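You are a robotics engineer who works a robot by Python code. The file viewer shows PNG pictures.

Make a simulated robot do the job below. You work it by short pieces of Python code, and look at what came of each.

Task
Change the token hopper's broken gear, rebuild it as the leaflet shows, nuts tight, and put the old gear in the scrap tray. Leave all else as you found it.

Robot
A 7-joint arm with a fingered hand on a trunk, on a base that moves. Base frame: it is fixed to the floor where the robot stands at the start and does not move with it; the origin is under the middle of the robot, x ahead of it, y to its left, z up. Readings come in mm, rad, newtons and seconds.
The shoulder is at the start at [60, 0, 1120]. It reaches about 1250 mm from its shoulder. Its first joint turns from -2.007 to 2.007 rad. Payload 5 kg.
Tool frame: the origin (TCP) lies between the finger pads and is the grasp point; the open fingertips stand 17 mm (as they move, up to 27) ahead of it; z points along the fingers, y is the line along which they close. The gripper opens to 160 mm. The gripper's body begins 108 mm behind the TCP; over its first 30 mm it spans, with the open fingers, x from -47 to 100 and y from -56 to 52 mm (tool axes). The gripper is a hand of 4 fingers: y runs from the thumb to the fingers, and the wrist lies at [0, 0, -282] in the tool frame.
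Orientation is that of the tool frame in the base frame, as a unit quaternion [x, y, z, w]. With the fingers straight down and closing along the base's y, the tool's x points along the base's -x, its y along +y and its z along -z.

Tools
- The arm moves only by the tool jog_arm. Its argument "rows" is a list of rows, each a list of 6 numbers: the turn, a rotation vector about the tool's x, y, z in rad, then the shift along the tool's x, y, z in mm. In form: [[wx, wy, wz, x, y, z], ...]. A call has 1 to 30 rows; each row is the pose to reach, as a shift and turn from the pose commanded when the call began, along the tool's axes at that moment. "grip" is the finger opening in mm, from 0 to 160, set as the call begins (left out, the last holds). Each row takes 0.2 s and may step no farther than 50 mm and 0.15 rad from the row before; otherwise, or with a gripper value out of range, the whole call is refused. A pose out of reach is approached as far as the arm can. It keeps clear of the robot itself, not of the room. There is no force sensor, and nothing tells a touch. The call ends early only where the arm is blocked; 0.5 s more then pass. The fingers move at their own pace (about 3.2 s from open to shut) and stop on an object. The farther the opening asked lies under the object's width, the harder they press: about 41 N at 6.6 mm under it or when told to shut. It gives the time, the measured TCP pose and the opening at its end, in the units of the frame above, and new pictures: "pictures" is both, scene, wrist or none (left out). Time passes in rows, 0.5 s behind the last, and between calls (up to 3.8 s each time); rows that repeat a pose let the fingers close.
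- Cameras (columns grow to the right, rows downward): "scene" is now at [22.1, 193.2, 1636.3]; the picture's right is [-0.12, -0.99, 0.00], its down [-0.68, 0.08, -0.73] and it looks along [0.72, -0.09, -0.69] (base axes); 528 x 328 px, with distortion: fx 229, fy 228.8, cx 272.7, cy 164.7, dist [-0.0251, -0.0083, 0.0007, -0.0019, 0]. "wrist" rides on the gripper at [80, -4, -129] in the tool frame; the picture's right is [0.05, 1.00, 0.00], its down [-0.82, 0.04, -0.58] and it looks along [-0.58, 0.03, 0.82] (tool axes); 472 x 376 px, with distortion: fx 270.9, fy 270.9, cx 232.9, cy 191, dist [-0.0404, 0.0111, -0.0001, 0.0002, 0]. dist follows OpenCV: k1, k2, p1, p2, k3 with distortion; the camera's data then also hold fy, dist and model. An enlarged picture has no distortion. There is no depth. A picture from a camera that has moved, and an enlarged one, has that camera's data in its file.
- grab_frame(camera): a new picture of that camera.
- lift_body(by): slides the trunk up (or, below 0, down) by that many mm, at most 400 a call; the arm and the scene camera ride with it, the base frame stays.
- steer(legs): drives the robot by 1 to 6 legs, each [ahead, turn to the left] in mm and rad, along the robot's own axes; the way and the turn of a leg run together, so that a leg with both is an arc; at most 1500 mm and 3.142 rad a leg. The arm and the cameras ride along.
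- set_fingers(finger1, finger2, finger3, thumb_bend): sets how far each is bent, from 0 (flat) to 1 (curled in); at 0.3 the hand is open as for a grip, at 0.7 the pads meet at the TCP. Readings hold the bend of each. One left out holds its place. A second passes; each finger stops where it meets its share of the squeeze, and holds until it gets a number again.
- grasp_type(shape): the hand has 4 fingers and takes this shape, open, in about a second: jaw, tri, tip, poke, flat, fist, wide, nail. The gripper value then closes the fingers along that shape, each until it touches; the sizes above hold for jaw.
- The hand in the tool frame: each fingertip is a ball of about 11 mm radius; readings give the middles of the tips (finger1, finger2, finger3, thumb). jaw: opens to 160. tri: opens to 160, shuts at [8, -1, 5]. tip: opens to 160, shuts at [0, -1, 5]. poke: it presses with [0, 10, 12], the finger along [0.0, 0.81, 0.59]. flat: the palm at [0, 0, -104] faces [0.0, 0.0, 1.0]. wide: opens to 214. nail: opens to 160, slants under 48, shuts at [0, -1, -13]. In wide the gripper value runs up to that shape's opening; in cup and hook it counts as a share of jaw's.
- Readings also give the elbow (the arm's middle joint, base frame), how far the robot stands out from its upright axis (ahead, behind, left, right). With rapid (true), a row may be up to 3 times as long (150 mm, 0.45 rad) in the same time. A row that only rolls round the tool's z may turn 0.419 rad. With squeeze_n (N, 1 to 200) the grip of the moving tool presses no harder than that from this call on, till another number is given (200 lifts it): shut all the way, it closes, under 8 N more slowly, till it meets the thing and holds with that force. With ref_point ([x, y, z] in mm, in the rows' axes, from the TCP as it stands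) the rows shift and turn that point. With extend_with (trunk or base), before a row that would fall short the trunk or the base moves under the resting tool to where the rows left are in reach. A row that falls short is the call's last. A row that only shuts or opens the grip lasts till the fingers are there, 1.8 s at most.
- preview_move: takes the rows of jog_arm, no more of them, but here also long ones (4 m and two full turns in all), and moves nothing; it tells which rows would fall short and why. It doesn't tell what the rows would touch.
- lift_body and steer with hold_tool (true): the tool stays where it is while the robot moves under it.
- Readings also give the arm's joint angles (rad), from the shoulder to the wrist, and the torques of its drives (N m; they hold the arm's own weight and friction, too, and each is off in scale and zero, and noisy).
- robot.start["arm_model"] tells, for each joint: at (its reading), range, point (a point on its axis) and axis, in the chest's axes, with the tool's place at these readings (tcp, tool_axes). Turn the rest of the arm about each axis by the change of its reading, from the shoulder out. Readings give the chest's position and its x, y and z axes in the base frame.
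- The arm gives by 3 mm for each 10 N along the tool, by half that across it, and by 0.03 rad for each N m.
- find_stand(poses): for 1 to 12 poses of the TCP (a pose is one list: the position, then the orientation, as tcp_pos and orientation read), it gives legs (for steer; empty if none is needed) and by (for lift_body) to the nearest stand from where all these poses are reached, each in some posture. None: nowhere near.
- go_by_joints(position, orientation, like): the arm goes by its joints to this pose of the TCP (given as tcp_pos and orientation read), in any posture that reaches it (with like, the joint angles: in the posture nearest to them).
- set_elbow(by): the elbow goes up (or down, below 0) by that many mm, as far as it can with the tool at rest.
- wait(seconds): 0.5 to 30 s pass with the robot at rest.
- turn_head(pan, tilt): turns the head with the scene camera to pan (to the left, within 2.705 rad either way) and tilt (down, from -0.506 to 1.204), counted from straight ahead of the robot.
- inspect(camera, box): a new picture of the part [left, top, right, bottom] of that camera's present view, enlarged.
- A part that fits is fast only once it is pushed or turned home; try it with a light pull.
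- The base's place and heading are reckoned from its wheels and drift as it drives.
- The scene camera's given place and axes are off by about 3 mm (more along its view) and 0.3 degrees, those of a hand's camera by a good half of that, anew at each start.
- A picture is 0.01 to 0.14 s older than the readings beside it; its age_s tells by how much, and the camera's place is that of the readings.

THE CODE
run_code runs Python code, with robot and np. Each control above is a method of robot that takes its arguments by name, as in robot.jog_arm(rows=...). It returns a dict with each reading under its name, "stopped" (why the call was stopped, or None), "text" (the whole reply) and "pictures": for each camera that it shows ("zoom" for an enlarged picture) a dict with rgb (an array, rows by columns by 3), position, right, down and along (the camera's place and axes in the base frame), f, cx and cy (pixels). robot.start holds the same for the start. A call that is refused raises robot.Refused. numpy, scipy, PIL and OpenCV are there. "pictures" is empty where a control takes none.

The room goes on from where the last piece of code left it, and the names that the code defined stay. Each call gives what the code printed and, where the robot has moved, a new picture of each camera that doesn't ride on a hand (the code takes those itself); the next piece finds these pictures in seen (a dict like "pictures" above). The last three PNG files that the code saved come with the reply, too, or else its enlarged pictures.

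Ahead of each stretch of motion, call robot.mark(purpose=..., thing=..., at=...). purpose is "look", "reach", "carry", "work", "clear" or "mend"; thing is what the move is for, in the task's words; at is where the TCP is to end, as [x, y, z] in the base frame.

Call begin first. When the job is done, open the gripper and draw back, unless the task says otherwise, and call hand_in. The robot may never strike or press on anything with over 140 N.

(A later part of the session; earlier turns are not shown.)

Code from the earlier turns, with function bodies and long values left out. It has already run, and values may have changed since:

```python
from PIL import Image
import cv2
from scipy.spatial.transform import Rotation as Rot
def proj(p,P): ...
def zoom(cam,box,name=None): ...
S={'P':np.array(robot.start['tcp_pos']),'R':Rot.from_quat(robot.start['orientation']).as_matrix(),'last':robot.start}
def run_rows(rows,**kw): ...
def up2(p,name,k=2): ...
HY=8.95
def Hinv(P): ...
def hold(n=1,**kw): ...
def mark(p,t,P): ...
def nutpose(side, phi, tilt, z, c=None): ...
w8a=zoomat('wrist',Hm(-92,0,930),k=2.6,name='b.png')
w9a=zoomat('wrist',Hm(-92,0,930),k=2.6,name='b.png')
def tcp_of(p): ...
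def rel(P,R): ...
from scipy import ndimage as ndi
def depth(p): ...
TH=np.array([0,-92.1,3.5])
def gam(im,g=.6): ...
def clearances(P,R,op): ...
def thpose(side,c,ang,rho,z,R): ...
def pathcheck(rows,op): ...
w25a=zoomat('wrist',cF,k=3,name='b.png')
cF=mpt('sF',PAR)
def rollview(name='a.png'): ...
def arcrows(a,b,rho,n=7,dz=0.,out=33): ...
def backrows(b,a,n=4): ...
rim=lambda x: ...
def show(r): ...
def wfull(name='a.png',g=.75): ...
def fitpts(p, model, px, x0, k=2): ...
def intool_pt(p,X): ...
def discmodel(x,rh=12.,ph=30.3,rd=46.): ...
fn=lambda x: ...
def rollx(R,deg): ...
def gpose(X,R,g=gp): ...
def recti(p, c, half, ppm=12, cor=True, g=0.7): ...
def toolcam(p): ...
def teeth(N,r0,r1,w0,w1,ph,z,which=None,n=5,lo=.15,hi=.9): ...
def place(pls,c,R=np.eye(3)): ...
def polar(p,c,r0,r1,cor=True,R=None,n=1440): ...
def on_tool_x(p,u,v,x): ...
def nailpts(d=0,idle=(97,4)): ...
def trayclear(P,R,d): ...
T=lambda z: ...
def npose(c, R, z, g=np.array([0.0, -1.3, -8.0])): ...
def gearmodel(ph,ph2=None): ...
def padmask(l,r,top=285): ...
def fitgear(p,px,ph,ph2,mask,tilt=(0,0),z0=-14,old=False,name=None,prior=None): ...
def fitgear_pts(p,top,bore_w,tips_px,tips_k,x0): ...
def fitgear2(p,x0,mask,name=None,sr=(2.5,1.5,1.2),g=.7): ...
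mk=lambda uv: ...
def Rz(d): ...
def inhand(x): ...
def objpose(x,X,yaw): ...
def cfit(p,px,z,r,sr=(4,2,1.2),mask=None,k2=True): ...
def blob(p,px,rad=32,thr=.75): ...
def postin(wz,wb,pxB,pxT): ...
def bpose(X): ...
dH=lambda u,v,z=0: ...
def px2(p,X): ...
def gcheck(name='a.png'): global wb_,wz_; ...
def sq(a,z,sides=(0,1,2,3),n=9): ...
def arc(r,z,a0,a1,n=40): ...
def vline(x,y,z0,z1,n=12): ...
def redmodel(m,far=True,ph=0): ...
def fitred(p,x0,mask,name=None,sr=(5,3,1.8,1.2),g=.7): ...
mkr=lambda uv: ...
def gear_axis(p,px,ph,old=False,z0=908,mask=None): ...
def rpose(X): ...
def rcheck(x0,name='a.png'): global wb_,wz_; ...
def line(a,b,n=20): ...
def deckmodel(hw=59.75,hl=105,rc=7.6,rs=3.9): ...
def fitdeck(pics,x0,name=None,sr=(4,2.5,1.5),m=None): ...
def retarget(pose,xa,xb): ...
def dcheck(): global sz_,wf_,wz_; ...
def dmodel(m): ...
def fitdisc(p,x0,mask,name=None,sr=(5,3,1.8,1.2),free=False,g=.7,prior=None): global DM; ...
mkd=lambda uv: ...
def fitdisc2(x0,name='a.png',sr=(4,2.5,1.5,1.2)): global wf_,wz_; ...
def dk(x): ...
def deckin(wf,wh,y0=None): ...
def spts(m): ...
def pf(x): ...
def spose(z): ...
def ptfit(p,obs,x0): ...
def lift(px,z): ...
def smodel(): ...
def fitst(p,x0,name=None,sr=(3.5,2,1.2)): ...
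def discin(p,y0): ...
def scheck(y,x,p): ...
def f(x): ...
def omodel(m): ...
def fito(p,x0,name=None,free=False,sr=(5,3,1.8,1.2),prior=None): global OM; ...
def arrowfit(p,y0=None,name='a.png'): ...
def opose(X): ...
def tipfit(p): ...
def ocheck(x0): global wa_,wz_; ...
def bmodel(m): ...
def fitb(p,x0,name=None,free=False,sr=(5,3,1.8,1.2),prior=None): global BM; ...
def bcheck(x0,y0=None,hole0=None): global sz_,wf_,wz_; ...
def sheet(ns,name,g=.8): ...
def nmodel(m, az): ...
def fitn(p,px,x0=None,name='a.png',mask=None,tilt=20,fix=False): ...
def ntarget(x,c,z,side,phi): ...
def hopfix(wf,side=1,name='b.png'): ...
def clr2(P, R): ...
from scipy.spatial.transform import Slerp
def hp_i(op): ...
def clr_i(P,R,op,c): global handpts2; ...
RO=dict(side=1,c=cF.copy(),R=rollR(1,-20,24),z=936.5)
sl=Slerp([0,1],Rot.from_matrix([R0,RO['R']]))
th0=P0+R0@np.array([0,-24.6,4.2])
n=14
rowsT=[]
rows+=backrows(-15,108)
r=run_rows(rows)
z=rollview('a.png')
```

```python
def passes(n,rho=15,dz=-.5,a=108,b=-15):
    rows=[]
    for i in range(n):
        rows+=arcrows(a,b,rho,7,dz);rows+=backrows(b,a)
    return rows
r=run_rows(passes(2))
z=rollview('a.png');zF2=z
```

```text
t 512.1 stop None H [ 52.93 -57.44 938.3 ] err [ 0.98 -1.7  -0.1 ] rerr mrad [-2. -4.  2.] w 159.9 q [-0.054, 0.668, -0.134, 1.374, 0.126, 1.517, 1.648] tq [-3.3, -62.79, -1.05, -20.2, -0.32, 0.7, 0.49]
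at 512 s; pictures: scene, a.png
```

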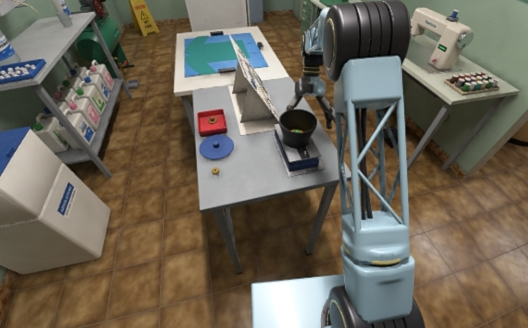

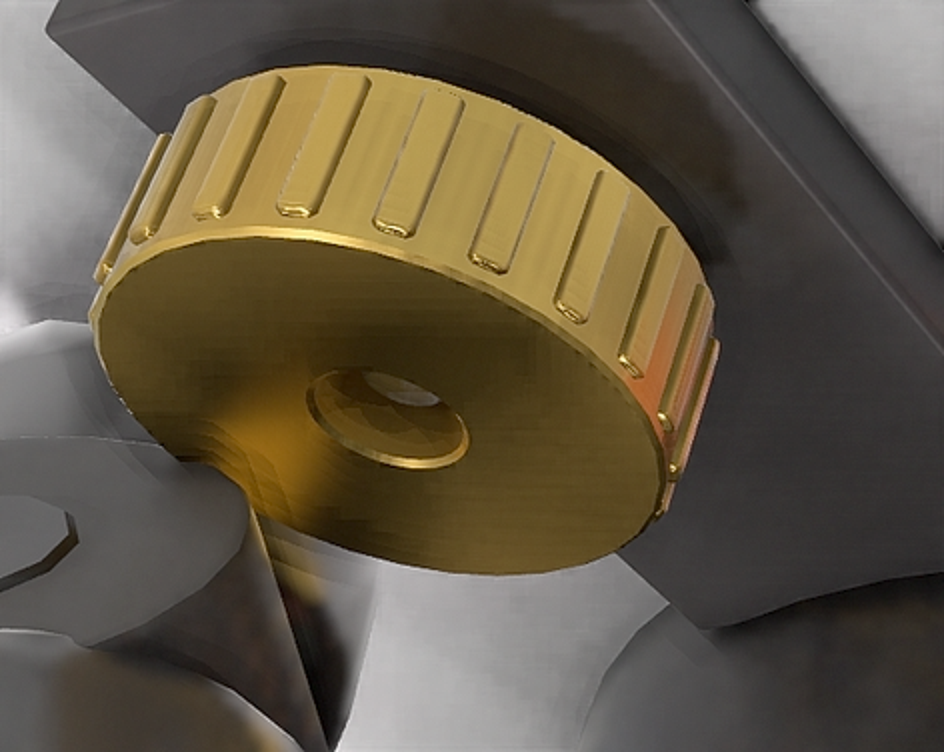

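```python
rows=passes(2,dz=-.4,a=110,b=-22);print(pathcheck(rows,160))
r=run_rows(rows)
r=run_rows(passes(2,dz=-.35,a=110,b=-22))
z=rollview('a.png');zF3=z;print(RO['z'])
```

```text
{'bowl': 13, 'leaf': 29, 'rib': 18, 'sens': 40, 'deck': 6}
t 518.7 stop None H [ 52.42 -56.24 937.9 ] err [ 1.29 -0.05  0.3 ] rerr mrad [-2. -4.  2.] w 159.4 q [-0.066, 0.668, -0.152, 1.377, 0.136, 1.515, 1.641] tq [-1.01, -59.43, -1.87, -20.48, -0.41, 0.64, 0.37]
t 525.2 stop None H [ 50.98 -57.01 936.6 ] err [-0.01 -1.05 -0.3 ] rerr mrad [-2. -4.  2.] w 159.8 q [-0.059, 0.668, -0.145, 1.379, 0.133, 1.513, 1.641] tq [-1.84, -59.62, -1.91, -19.74, -0.26, 0.69, 0.47]
933.6999999999999
at 525 s; pictures: scene, a.png
```

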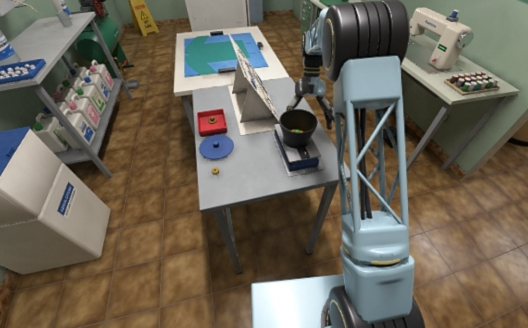

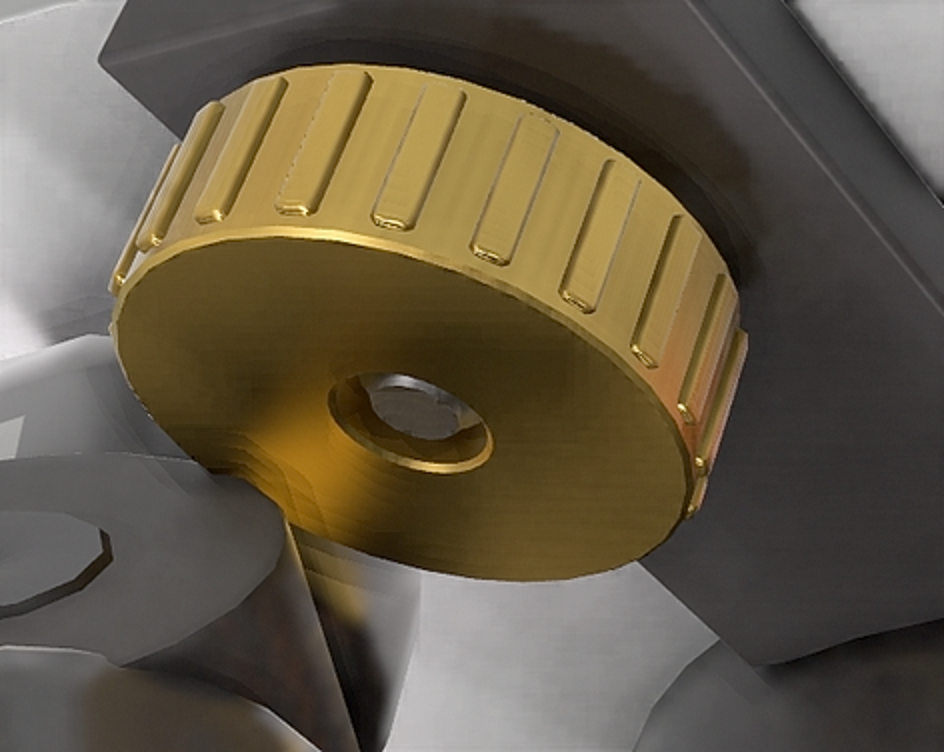

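```python
r=run_rows(passes(2,dz=-.1,a=110,b=-22))
z=rollview('a.png');zF4=z;print(RO['z'])
```

```text
t 531.8 stop None H [ 50.85 -57.19 937.  ] err [-0.11 -1.25  0.3 ] rerr mrad [-2. -4.  2.] w 159.8 q [-0.056, 0.67, -0.14, 1.379, 0.127, 1.511, 1.644] tq [-1.4, -58.73, -2.27, -19.33, -0.26, 0.72, 0.19]
933.4999999999999
at 532 s; pictures: scene, a.png
```

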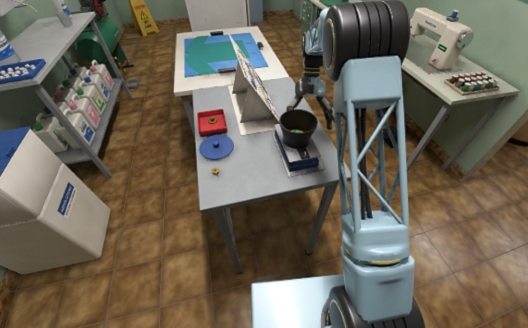

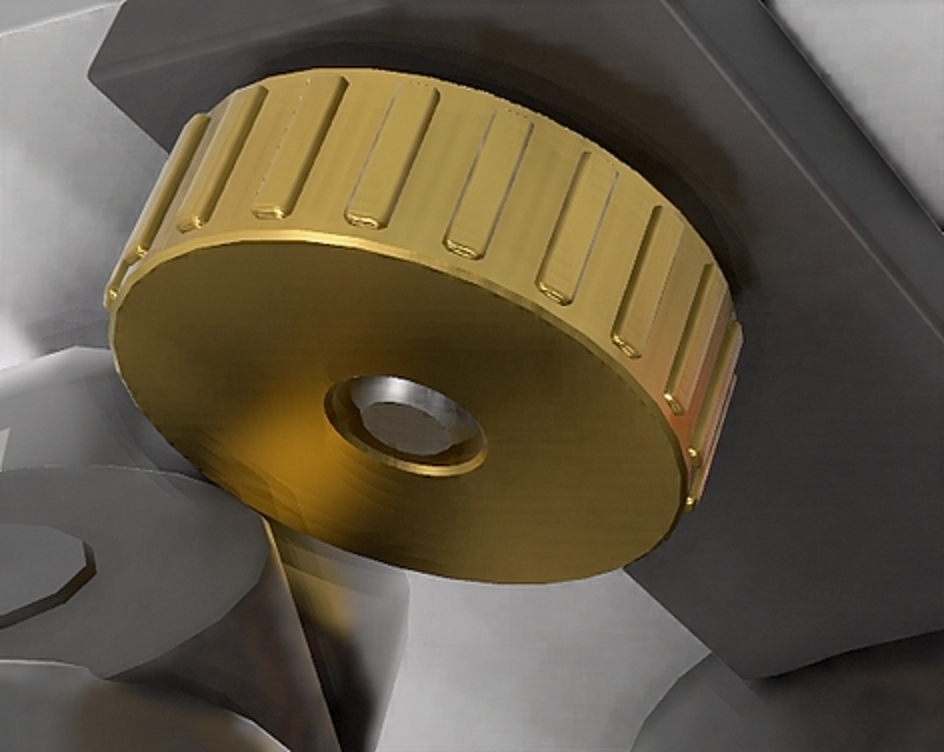

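```python
def to_pinch(side,c,phi,tilt,zp,op1=38,n=14,zh=958,s0=0.05,s1=.7,verbose=True):
    P0,R0=S['P'].copy(),S['R'].copy();P1,R1=nutpose(side,phi,tilt,zp,c);sl=Slerp([0,1],Rot.from_matrix([R0,R1]))
    th0=P0+R0@TH;th1=P1+R1@np.array([0,np.interp(op1,[22,160],[-24.6,TH[1]]),3.8])
    pol=lambda t:(np.hypot(*(t[:2]-c[:2])),np.arctan2(t[1]-c[1],t[0]-c[0]))
    (ra,aa),(rb,ab)=pol(th0),pol(th1);ab=aa+(ab-aa+np.pi)%(2*np.pi)-np.pi
    rows=[]
    for k in range(1,n+1):
        s=k/n;op=max(op1,160-49*.2*k);R=sl(np.clip((s-s0)/(s1-s0),0,1)).as_matrix()
        rho=np.interp(s,[0,.2,.7,1],[ra,37,37,rb]);a=aa+(ab-aa)*s;z=np.interp(s,[0,.3,.65,1],[th0[2],zh,zh,th1[2]])
        thp=np.array([c[0]+rho*np.cos(a),c[1]+rho*np.sin(a),z]);P=thp-R@np.array([0,np.interp(op,[22,160],[-24.6,TH[1]]),3.8])
        rows.append(rel(P,R))
        if verbose: print(k,round(op),Hinv(P).round(),clr_i(P,R,op,c),clr_i(P,R,min(160,op+15),c),clr_i(P,R,max(op1,op-15),c)['nut'])
    return rows
rowsP=to_pinch(1,cF,30,20,935.5)
for ph in (30,20,10,5): print(ph,clearances(*nutpose(1,ph,20,935.5,cF),22),clr2(*nutpose(1,ph,20,935.5,cF)))
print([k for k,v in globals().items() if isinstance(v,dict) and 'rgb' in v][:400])
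```

```text
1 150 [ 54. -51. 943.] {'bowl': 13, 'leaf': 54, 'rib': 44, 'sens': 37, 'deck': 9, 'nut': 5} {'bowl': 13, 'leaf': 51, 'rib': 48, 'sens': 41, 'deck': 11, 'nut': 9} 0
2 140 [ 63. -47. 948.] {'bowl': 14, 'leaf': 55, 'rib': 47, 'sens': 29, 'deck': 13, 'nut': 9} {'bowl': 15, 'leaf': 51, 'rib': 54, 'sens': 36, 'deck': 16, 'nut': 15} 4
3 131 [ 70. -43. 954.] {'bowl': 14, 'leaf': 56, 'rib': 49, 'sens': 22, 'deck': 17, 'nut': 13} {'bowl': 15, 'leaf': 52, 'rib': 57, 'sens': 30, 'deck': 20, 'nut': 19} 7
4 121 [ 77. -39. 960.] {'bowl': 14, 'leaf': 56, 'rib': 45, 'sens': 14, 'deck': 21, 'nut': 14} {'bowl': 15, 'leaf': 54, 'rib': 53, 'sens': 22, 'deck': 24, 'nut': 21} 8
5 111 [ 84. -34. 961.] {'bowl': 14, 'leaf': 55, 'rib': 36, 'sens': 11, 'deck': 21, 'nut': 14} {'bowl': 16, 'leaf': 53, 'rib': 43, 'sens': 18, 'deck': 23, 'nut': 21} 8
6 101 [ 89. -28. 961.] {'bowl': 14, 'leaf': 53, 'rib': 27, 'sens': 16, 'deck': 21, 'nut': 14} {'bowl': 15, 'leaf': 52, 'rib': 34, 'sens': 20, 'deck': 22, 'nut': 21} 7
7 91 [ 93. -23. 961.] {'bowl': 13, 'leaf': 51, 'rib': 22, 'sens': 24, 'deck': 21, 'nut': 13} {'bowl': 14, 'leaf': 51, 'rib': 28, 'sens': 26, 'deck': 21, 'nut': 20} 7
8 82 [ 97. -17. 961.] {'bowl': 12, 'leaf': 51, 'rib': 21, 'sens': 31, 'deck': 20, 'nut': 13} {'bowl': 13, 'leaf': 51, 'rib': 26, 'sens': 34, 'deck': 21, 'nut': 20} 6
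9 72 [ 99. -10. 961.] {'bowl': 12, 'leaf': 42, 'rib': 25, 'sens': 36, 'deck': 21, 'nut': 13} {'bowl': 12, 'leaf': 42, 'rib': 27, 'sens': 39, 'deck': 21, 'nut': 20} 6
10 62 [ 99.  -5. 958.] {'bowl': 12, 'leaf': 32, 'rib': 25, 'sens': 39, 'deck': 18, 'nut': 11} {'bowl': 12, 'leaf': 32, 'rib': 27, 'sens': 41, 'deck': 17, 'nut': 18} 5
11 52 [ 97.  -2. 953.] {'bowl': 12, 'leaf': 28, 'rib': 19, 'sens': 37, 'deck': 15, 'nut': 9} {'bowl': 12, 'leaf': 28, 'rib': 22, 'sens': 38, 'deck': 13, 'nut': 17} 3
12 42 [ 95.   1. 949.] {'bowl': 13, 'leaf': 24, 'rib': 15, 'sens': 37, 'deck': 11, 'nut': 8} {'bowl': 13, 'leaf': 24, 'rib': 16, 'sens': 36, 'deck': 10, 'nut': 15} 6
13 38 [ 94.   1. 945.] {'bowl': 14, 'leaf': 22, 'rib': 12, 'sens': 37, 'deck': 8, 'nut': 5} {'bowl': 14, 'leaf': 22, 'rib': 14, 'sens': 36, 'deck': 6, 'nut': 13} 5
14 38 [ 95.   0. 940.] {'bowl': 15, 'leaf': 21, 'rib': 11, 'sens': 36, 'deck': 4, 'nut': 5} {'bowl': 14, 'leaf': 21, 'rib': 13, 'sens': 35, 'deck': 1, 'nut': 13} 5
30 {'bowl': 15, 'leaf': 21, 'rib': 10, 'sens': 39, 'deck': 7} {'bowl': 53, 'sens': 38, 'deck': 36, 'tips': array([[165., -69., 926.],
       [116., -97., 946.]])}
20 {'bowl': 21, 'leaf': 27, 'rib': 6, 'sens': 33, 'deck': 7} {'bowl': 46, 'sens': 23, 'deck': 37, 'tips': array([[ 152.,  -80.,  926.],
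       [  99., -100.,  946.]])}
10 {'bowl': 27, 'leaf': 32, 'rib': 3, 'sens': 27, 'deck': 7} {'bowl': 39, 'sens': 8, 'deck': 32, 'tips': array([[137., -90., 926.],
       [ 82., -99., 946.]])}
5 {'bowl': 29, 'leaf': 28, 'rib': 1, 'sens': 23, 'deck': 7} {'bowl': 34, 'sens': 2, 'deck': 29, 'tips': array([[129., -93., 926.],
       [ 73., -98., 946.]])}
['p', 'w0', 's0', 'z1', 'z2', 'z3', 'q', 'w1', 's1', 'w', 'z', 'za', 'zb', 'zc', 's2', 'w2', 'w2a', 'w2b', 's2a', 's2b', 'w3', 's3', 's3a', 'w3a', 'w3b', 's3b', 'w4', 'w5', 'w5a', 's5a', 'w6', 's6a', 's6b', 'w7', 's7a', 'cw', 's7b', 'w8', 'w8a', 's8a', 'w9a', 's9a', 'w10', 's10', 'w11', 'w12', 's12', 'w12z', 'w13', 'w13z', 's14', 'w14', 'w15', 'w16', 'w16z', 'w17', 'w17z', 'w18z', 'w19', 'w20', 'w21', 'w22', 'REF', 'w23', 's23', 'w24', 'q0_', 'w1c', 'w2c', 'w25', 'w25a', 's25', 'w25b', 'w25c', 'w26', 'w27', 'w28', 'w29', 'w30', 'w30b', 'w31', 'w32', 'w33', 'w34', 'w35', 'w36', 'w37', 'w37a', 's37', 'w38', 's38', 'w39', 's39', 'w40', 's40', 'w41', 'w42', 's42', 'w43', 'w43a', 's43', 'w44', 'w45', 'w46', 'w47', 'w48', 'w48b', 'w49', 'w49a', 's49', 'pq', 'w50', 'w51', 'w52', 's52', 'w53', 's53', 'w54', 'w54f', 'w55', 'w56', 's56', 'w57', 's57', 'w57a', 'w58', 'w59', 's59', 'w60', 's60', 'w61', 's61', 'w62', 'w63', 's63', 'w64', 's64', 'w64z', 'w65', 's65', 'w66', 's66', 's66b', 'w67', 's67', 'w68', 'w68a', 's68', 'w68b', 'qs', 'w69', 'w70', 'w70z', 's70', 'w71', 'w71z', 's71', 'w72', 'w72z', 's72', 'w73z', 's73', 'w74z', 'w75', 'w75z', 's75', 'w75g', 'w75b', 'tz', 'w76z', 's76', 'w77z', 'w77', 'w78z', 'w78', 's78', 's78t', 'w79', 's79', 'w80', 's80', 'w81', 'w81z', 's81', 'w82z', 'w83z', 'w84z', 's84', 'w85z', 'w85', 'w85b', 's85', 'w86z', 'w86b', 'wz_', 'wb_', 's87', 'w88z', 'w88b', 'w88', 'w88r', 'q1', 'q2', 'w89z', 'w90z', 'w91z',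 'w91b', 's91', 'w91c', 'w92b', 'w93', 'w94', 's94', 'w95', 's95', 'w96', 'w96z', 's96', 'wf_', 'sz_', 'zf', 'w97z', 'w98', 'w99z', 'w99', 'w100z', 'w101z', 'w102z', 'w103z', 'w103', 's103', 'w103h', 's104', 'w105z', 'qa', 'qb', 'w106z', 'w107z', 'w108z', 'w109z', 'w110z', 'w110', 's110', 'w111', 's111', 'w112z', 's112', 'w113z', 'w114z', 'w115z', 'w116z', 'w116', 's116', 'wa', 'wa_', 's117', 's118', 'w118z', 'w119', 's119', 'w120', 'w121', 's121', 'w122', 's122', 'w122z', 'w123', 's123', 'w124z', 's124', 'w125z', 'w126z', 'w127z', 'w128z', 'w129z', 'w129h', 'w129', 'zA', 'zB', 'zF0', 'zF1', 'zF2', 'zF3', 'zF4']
at 532 s; pictures: none, as the robot has not moved
```

```python
mark('reach','far nut',nutpose(1,30,20,935.5,cF)[0])
r=run_rows(rowsP,grip=38,squeeze_n=35)
w=wfull(None);x=fitn(w,None,x0=[0,-1,3,0,20],name='a.png',mask=None);print(x)
z=zoom('wrist',[190,100,270,200]);up2(z,'b.png');zF5=z;print(r['fingertips'])
```

```text
t 535.1 stop None H [ 94.78  -1.05 940.7 ] err [ 0.37 -1.04  0.5 ] rerr mrad [-6. -3.  2.] w 38.5 q [-0.166, 0.667, -0.014, 1.354, -0.176, 1.424, 1.084] tq [-2.02, -60.98, -0.7, -20.07, -0.56, 0.36, 0.35]
fit [ 0.67 -1.17  2.2   0.97 20.34] n [110] med 0.18
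[ 0.67 -1.17  2.2   0.97 20.34  0.  ]
[[29.8, 125.4, -15.2], [1.2, 30.0, 6.5], [-30.0, 123.4, -14.5], [0.2, -31.2, 3.3]]
at 535 s; pictures: scene, a.png, b.png
```

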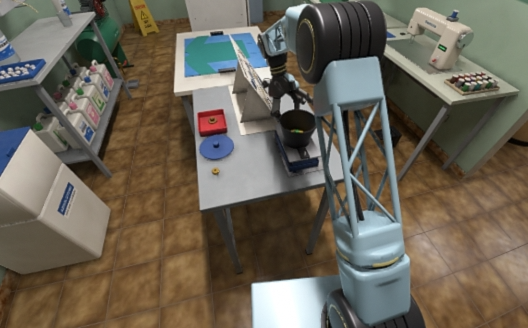

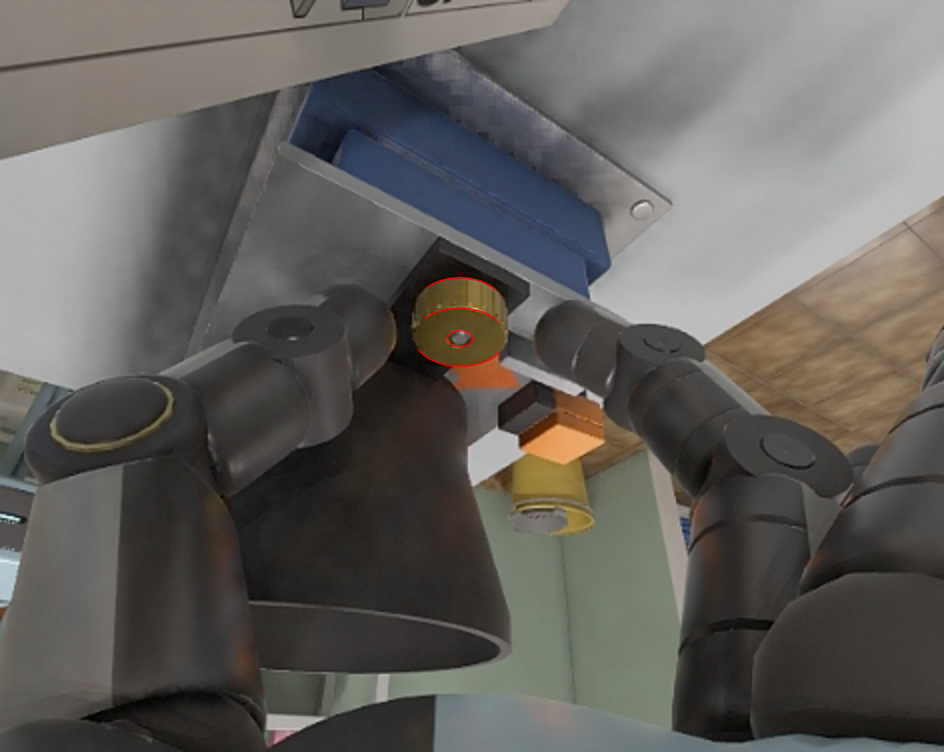

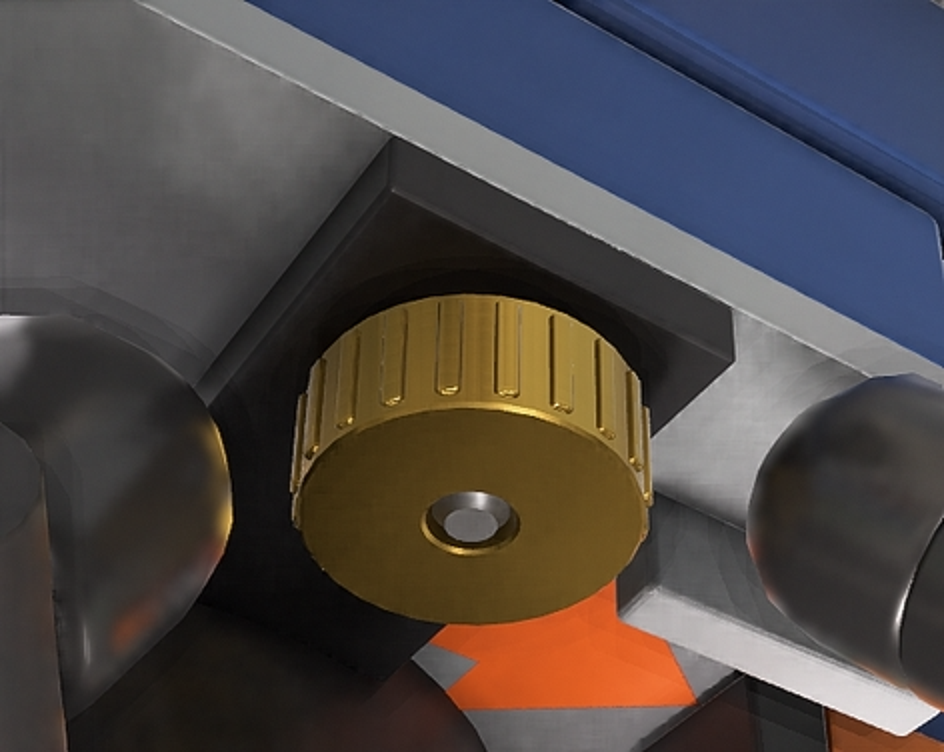

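```python
def ribs(z,x,plot=None):
    # ribs' phase in the hopper's frame, from an enlarged hand-camera picture
    q=toolcam(z);c,Rg=inhand(list(x[:5])+[0]);P,R=tcp_of(z)
    v=Rg.T@(q['position']-c);a0=np.arctan2(v[1],v[0]);aa=a0+np.radians(np.arange(-45,45,.25))
    g=z['rgb'].astype(float).sum(2);prof_=[]
    for h in np.linspace(-9,-2,12):
        pts=c+np.stack([12.8*np.cos(aa),12.8*np.sin(aa),np.full_like(aa,h)],1)@Rg.T
        uv=proj(q,pts);prof_.append(ndi.map_coordinates(g,[uv[:,1],uv[:,0]],order=1))
    pr=np.mean(prof_,0);e=np.abs(ndi.gaussian_filter1d(pr,1.5,order=1));e-=e.mean()
    ex=R@Rg@np.array([1,0,0]);yaw=np.degrees(np.arctan2(ex[1],ex[0]))-HY
    out={}
    for N_ in (16,18,20,22,24):
        s=(e*np.hanning(len(e))*np.exp(1j*N_*aa)).sum();out[N_]=(round(abs(s)),round((np.degrees(np.angle(s))/N_+yaw)%(360/N_),1),round((np.degrees(np.angle(s))/N_)%(360/N_),1))
    return out
xF5=x;print(ribs(zF5,xF5))
cP=cF+dH(1.2*.87,1.2*.5,0)
NUT=dict(side=1,phi=30,tilt=20,z=935.3,c=cP)
mark('work','far nut',nutpose(1,12,20,935.3,cP)[0])
r=run_rows([rel(*nutpose(1,30,20,935.3,cP))]*3+[rel(*nutpose(1,ph,20,935.3,cP)) for ph in (30,27,22,17,12)],grip=0,squeeze_n=35)
w=wfull(None);x=fitn(w,None,x0=list(xF5[:5]),name='a.png',mask=padmask(350,560,280));print(x)
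z=zoom('wrist',[190,100,270,200]);up2(z,'b.png');zF6=z;xF6=x;print(r['fingertips']);print(ribs(z,x))
```

```text
{16: (296, np.float64(2.9), np.float64(18.0)), 18: (335, np.float64(3.8), np.float64(13.9)), 20: (421, np.float64(4.9), np.float64(11.0)), 22: (455, np.float64(6.3), np.float64(9.2)), 24: (371, np.float64(7.8), np.float64(7.9))}
t 537.2 stop None H [ 96.11  -0.36 939.9 ] err [ 0.63 -0.29 -0.1 ] rerr mrad [-4. -6.  4.] w 21.3 q [-0.157, 0.693, -0.061, 1.309, -0.061, 1.473, 1.312] tq [-0.75, -63.02, -0.65, -20.93, -0.34, 0.05, 0.2]
fit [-1.35 -1.33  2.04  0.59 19.79] n [112] med 0.17
[-1.35 -1.33  2.04  0.59 19.79  0.  ]
[[29.9, 103.7, 0.9], [-0.4, 18.2, 5.6], [-30.3, 102.9, 1.2], [1.0, -23.0, 3.1]]
{16: (207, np.float64(20.8), np.float64(8.9)), 18: (265, np.float64(17.3), np.float64(5.4)), 20: (389, np.float64(15.5), np.float64(3.5)), 22: (426, np.float64(14.6), np.float64(2.7)), 24: (334, np.float64(14.2), np.float64(2.3))}
at 537 s; pictures: scene, a.png, b.png
```

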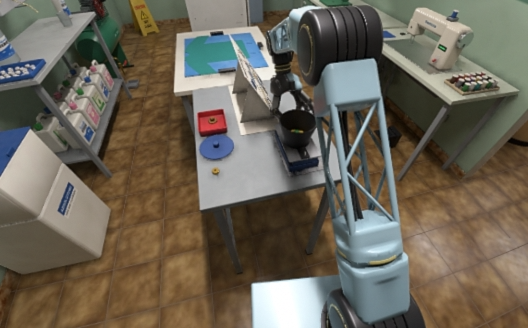

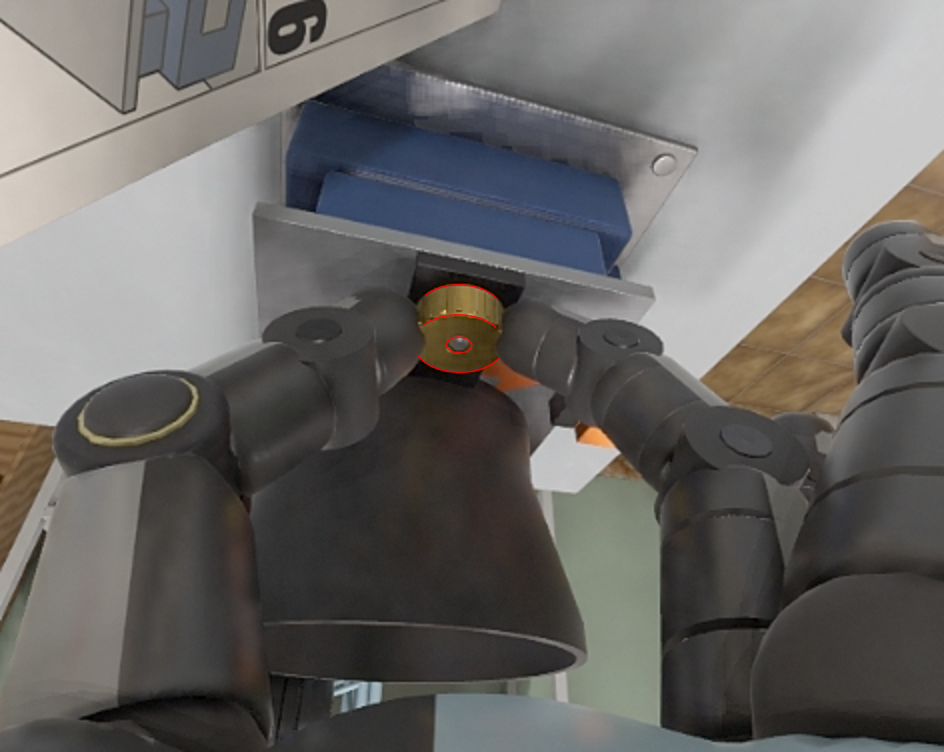

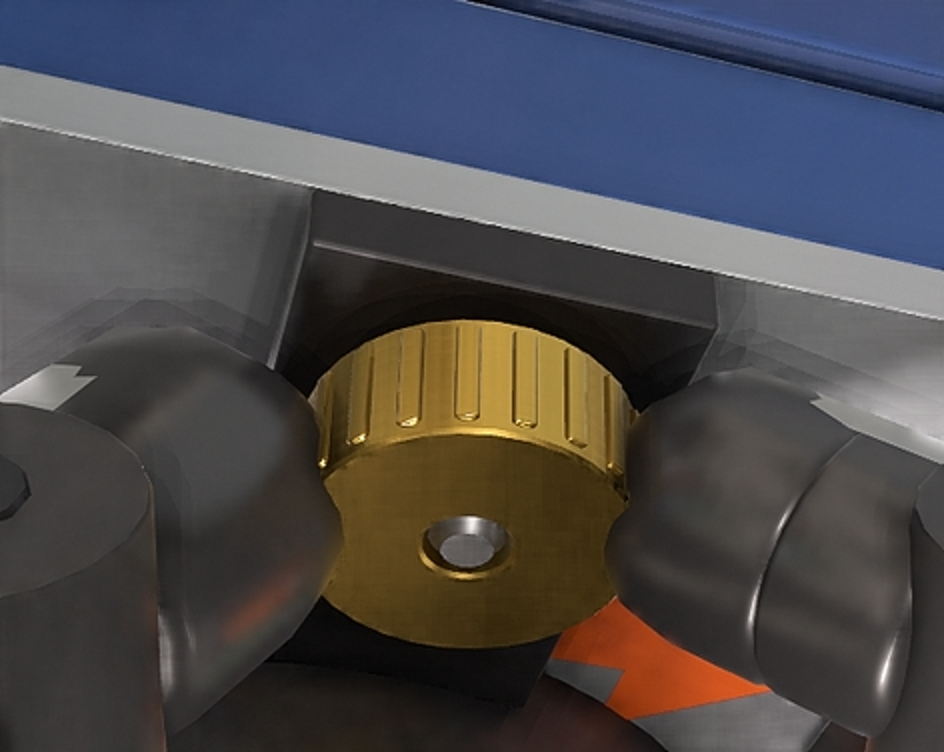

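```python
r=run_rows([rel(*nutpose(1,ph,20,935.3,cP)) for ph in (9.5,7)])
w=wfull(None);x=fitn(w,None,x0=list(xF6[:5]),name=None,mask=padmask(350,560,280));print(x)
z=zoom('wrist',[190,100,270,200]);up2(z,'b.png');zF7=z;xF7=x;print(r['fingertips']);print(ribs(z,x))
```

```text
t 538.0 stop None H [ 96.19  -0.48 940.1 ] err [ 0.77 -0.22  0.1 ] rerr mrad [-3.  2.  7.] w 21.1 q [-0.154, 0.7, -0.072, 1.297, -0.026, 1.489, 1.374] tq [-1.24, -65.26, -2.24, -23.85, -0.54, 0.02, 0.33]
fit [-1.02 -1.25  1.54  0.33 20.38] n [115] med 0.2
[-1.02 -1.25  1.54  0.33 20.38  0.  ]
[[30.1, 99.8, 3.0], [-0.4, 18.2, 5.6], [-29.9, 99.2, 2.9], [1.0, -23.0, 3.1]]
{16: (169, np.float64(17.7), np.float64(10.6)), 18: (204, np.float64(13.3), np.float64(6.1)), 20: (353, np.float64(11.1), np.float64(4.0)), 22: (427, np.float64(10.3), np.float64(3.2)), 24: (359, np.float64(9.9), np.float64(2.8))}
at 538 s; pictures: scene, b.png
```

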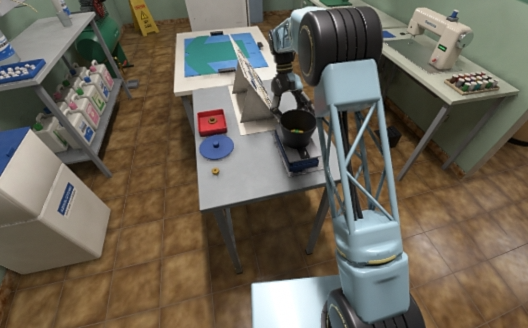

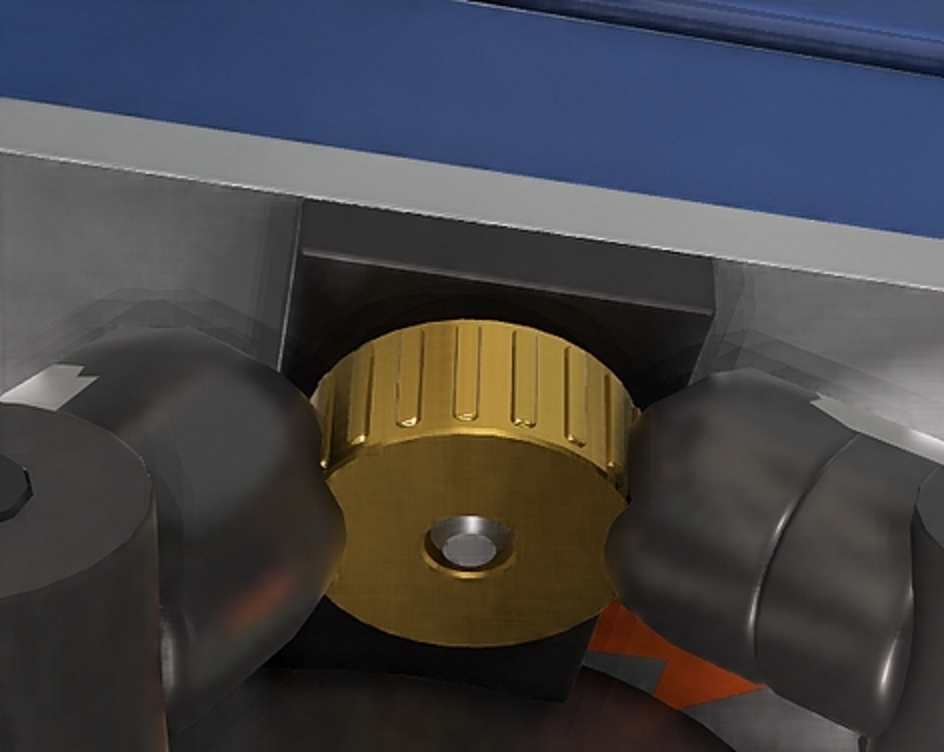

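```python
def bite(side,c,p0,p1,z,tilt=20,sq=35,names=('a.png','b.png'),x0=None,box=(190,100,270,200),op=32,amax=7):
    # open and swing back from p0 to p1, pinch; the twist is a call of its own
    n=int(np.ceil(abs(p1-p0)/9))
    rows=[rel(*nutpose(side,p0+np.sign(p1-p0)*.5,tilt,z+.3,c))]+[rel(*nutpose(side,p0+(p1-p0)*s,tilt,z,c)) for s in np.linspace(0,1,n+1)[1:]]
    run_rows(rows,grip=op)
    r=hold(1,grip=0,squeeze_n=sq)
    za=zoom('wrist',list(box));up2(za,names[0])
    n=int(np.ceil(abs(p1-p0)/amax))
    r=run_rows([rel(*nutpose(side,p1+(p0-p1)*s,tilt,z,c)) for s in np.linspace(0,1,n+1)[1:]])
    zb=zoom('wrist',list(box));up2(zb,names[1]);print(r['fingertips'])
    return za,zb
cP=cF+dH(.6*.87,.6*.5,0)
print(clearances(*nutpose(1,33,20,935.3,cP),32))
zF8,zF9=bite(1,cP,7,33,935.0)
```

```text
{'bowl': 13, 'leaf': 15, 'rib': 13, 'sens': 40, 'deck': 7}
Traceback (most recent call last):
  File "code253", line 14, in <module>
    zF8,zF9=bite(1,cP,7,33,935.0)
            ~~~~^^^^^^^^^^^^^^^^^
  File "code253", line 5, in bite
    run_rows(rows,grip=op)
    ~~~~~~~~^^^^^^^^^^^^^^
  File "code6", line 36, in run_rows
    r=robot.jog_arm(rows=rows,**kw)
Refused: row 3 steps farther than a row can; nothing moved
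at 538 s; pictures: scene
```

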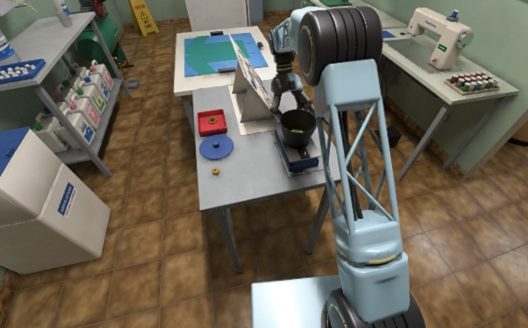

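```python
def bite(side,c,p0,p1,z,tilt=20,sq=35,names=('a.png','b.png'),box=(190,100,270,200),op=33,amax=7,pend=None):
    n=int(np.ceil(abs(p1-p0)/8))
    rows=[[0.]*6]+[rel(*nutpose(side,p0+(p1-p0)*s,tilt,z,c)) for s in np.linspace(0,1,n+1)[1:]]
    run_rows(rows,grip=op)
    r=hold(1,grip=0,squeeze_n=sq)
    za=zoom('wrist',list(box));up2(za,names[0])
    pend=p0 if pend is None else pend
    n=int(np.ceil(abs(p1-pend)/amax))
    r=run_rows([rel(*nutpose(side,p1+(pend-p1)*s,tilt,z,c)) for s in np.linspace(0,1,n+1)[1:]])
    zb=zoom('wrist',list(box));up2(zb,names[1]);print(r['fingertips'])
    return za,zb
zF8,zF9=bite(1,cP,7,32,935.0,pend=8)
```

```text
t 540.5 stop None H [ 96.37  -0.   940.3 ] err [ 1.31 -0.19  0.6 ] rerr mrad [3. 2. 2.] w 33.2 q [-0.169, 0.668, -0.017, 1.353, -0.176, 1.421, 1.049] tq [-1.58, -61.0, -0.1, -19.47, -0.53, 0.57, 0.37]
t 542.0 stop None H [ 96.32   0.31 940.  ] err [1.21 0.11 0.3 ] rerr mrad [-9. -8.  1.] w 20.6 q [-0.176, 0.663, -0.021, 1.363, -0.185, 1.408, 1.059] tq [-0.73, -63.28, -3.13, -20.42, -0.77, 0.82, 0.17]
t 543.3 stop None H [ 95.71  -0.3  938.8 ] err [ 0.73  0.23 -0.9 ] rerr mrad [-4. -6.  6.] w 20.0 q [-0.143, 0.695, -0.052, 1.306, -0.042, 1.478, 1.367] tq [-0.91, -61.98, -3.47, -21.09, -1.11, 1.09, 0.46]
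[[30.3, 94.2, 3.7], [-0.3, 17.9, 5.6], [-30.4, 95.1, 3.9], [0.6, -22.8, 3.6]]
at 543 s; pictures: scene, a.png, b.png
```

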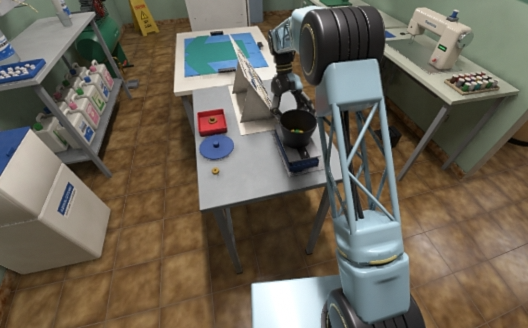

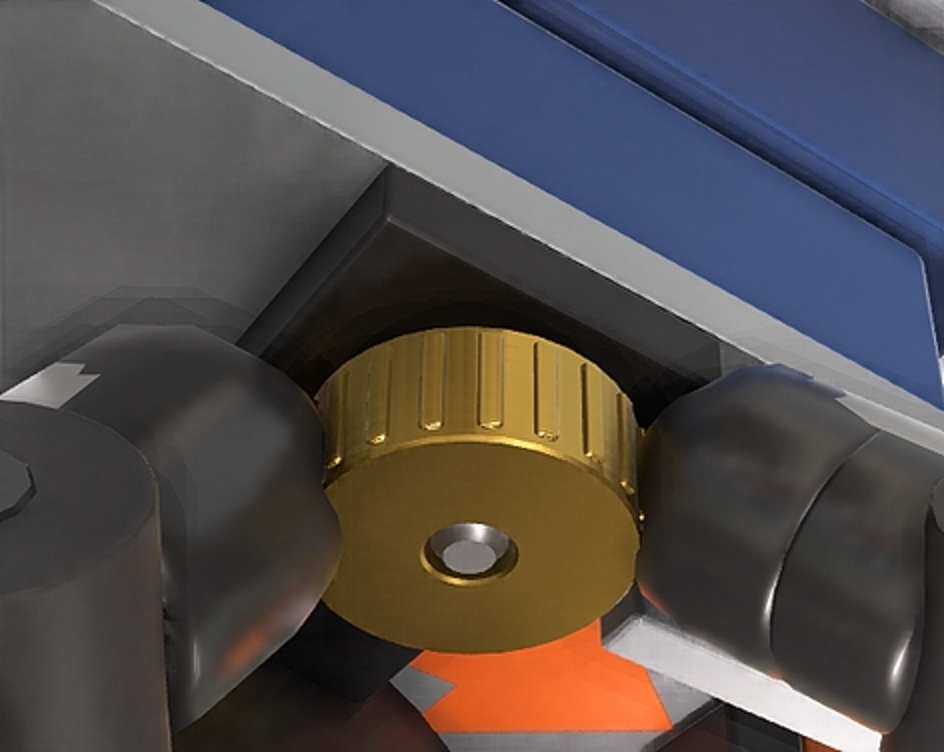

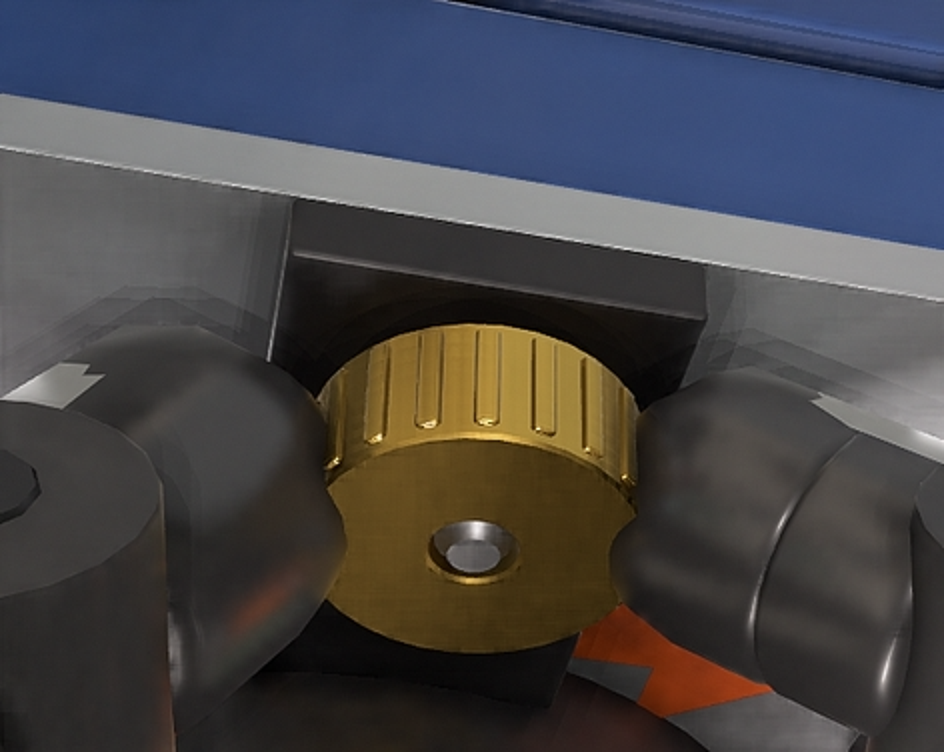

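```python
names=['w5a','w8a','w9a','w12z','w13z','w16z','w17z','w18z','REF','w19','w20','w21','w22','w23','w24','w25a','w25b','w25c','w26','w27','w28','w29','w30','w30b']
ims=[]
for n_ in names:
    p=globals()[n_];im=Image.fromarray(gam(p['rgb'],.8)).resize((236,188));from PIL import ImageDraw;ImageDraw.Draw(im).text((3,3),n_,fill=(255,0,0));ims.append(im)
sh=Image.new('RGB',(236*6,188*4))
for i,im in enumerate(ims): sh.paste(im,(236*(i%6),188*(i//6)))
sh.save('a.png')
```

```text
at 543 s; pictures: a.png
```

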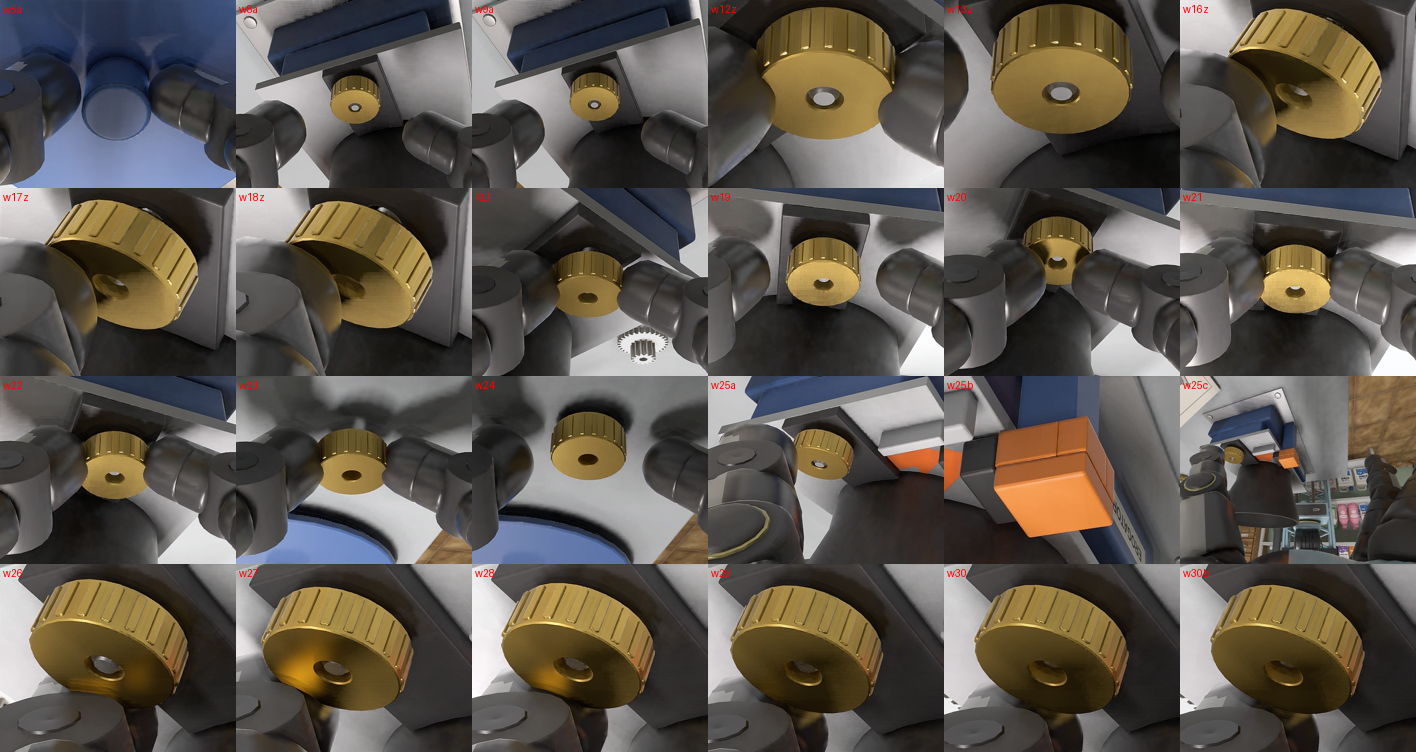

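```python
def crop(p,c,h,k):
    im=gam(p['rgb'],.8);M=np.array([[k,0,h*k-k*c[0]],[0,k,h*k-k*c[1]]],float)
    return cv2.warpAffine(im,M,(int(2*h*k),int(2*h*k)),flags=cv2.INTER_CUBIC)
L=[(w25a,(221,176),26),(w9a,(245,209),22),(w8a,(237,214),22),(zF4,(203,212),60),(zF5,(235,261),38),(zF9,(236,275),38)]
ims=[cv2.resize(crop(p,c,h,220/h),(440,440)) for p,c,h in L]
Image.fromarray(np.vstack([np.hstack(ims[:3]),np.hstack(ims[3:])])).save('a.png')
print([p['rgb'].shape for p,c,h in L])
```

```text
[(376, 472, 3), (376, 472, 3), (376, 472, 3), (376, 472, 3), (376, 472, 3), (376, 472, 3)]
at 543 s; pictures: a.png
```

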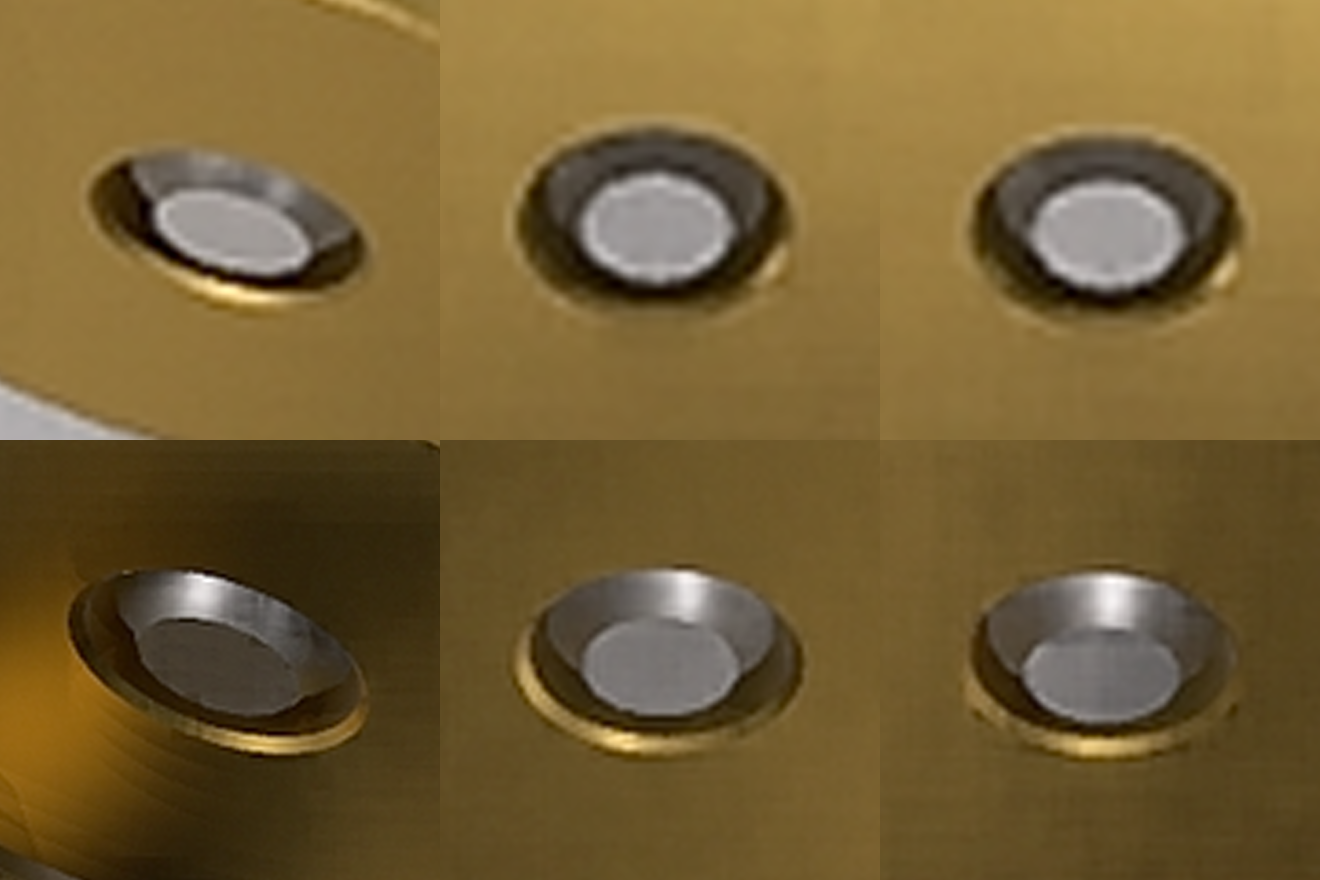

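```python
def rebite(side,c,p0,p1,z,tilt=20,sq=35,op=31):
    n=int(np.ceil(abs(p1-p0)/8))
    rows=[[0.]*6]+[rel(*nutpose(side,p0+(p1-p0)*s,tilt,z,c)) for s in np.linspace(0,1,n+1)[1:]]
    run_rows(rows,grip=op)
    return hold(2,grip=0,squeeze_n=sq)
def twist(side,c,p0,p1,z,tilt=20,amax=6):
    n=int(np.ceil(abs(p1-p0)/amax))
    return run_rows([rel(*nutpose(side,p0+(p1-p0)*s,tilt,z,c)) for s in np.linspace(0,1,n+1)[1:]])
BX=[190,100,270,200]
rebite(1,cP,8,32,935.0)
za=zoom('wrist',BX);up2(za,'a.png')
r=twist(1,cP,32,21,935.)
zb=zoom('wrist',BX);up2(zb,'b.png');print(r['fingertips'])
```

```text
t 545.5 stop None H [ 94.42   0.43 939.9 ] err [-0.69 -0.09  0.2 ] rerr mrad [ 2. -4.  7.] w 32.6 q [-0.159, 0.665, 0.0, 1.356, -0.188, 1.419, 1.056] tq [-1.72, -61.91, -1.41, -19.84, -0.7, 0.26, 0.34]
t 547.2 stop None H [ 94.09  -0.94 939.6 ] err [-0.79 -1.49 -0.1 ] rerr mrad [-7. -6.  4.] w 23.5 q [-0.164, 0.663, -0.003, 1.361, -0.194, 1.414, 1.065] tq [-2.19, -62.08, 0.24, -22.48, -0.36, 0.11, 0.36]
t 548.1 stop None H [ 94.58  -1.02 939.4 ] err [-0.32 -1.12 -0.3 ] rerr mrad [-7.  2.  6.] w 23.1 q [-0.159, 0.686, -0.031, 1.321, -0.122, 1.461, 1.196] tq [-1.77, -65.5, -0.3, -23.93, -0.28, -0.18, 0.41]
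[[30.0, 95.0, 3.3], [0.8, 18.0, 5.5], [-29.8, 95.6, 4.5], [0.2, -23.9, 3.3]]
at 548 s; pictures: scene, a.png, b.png
```

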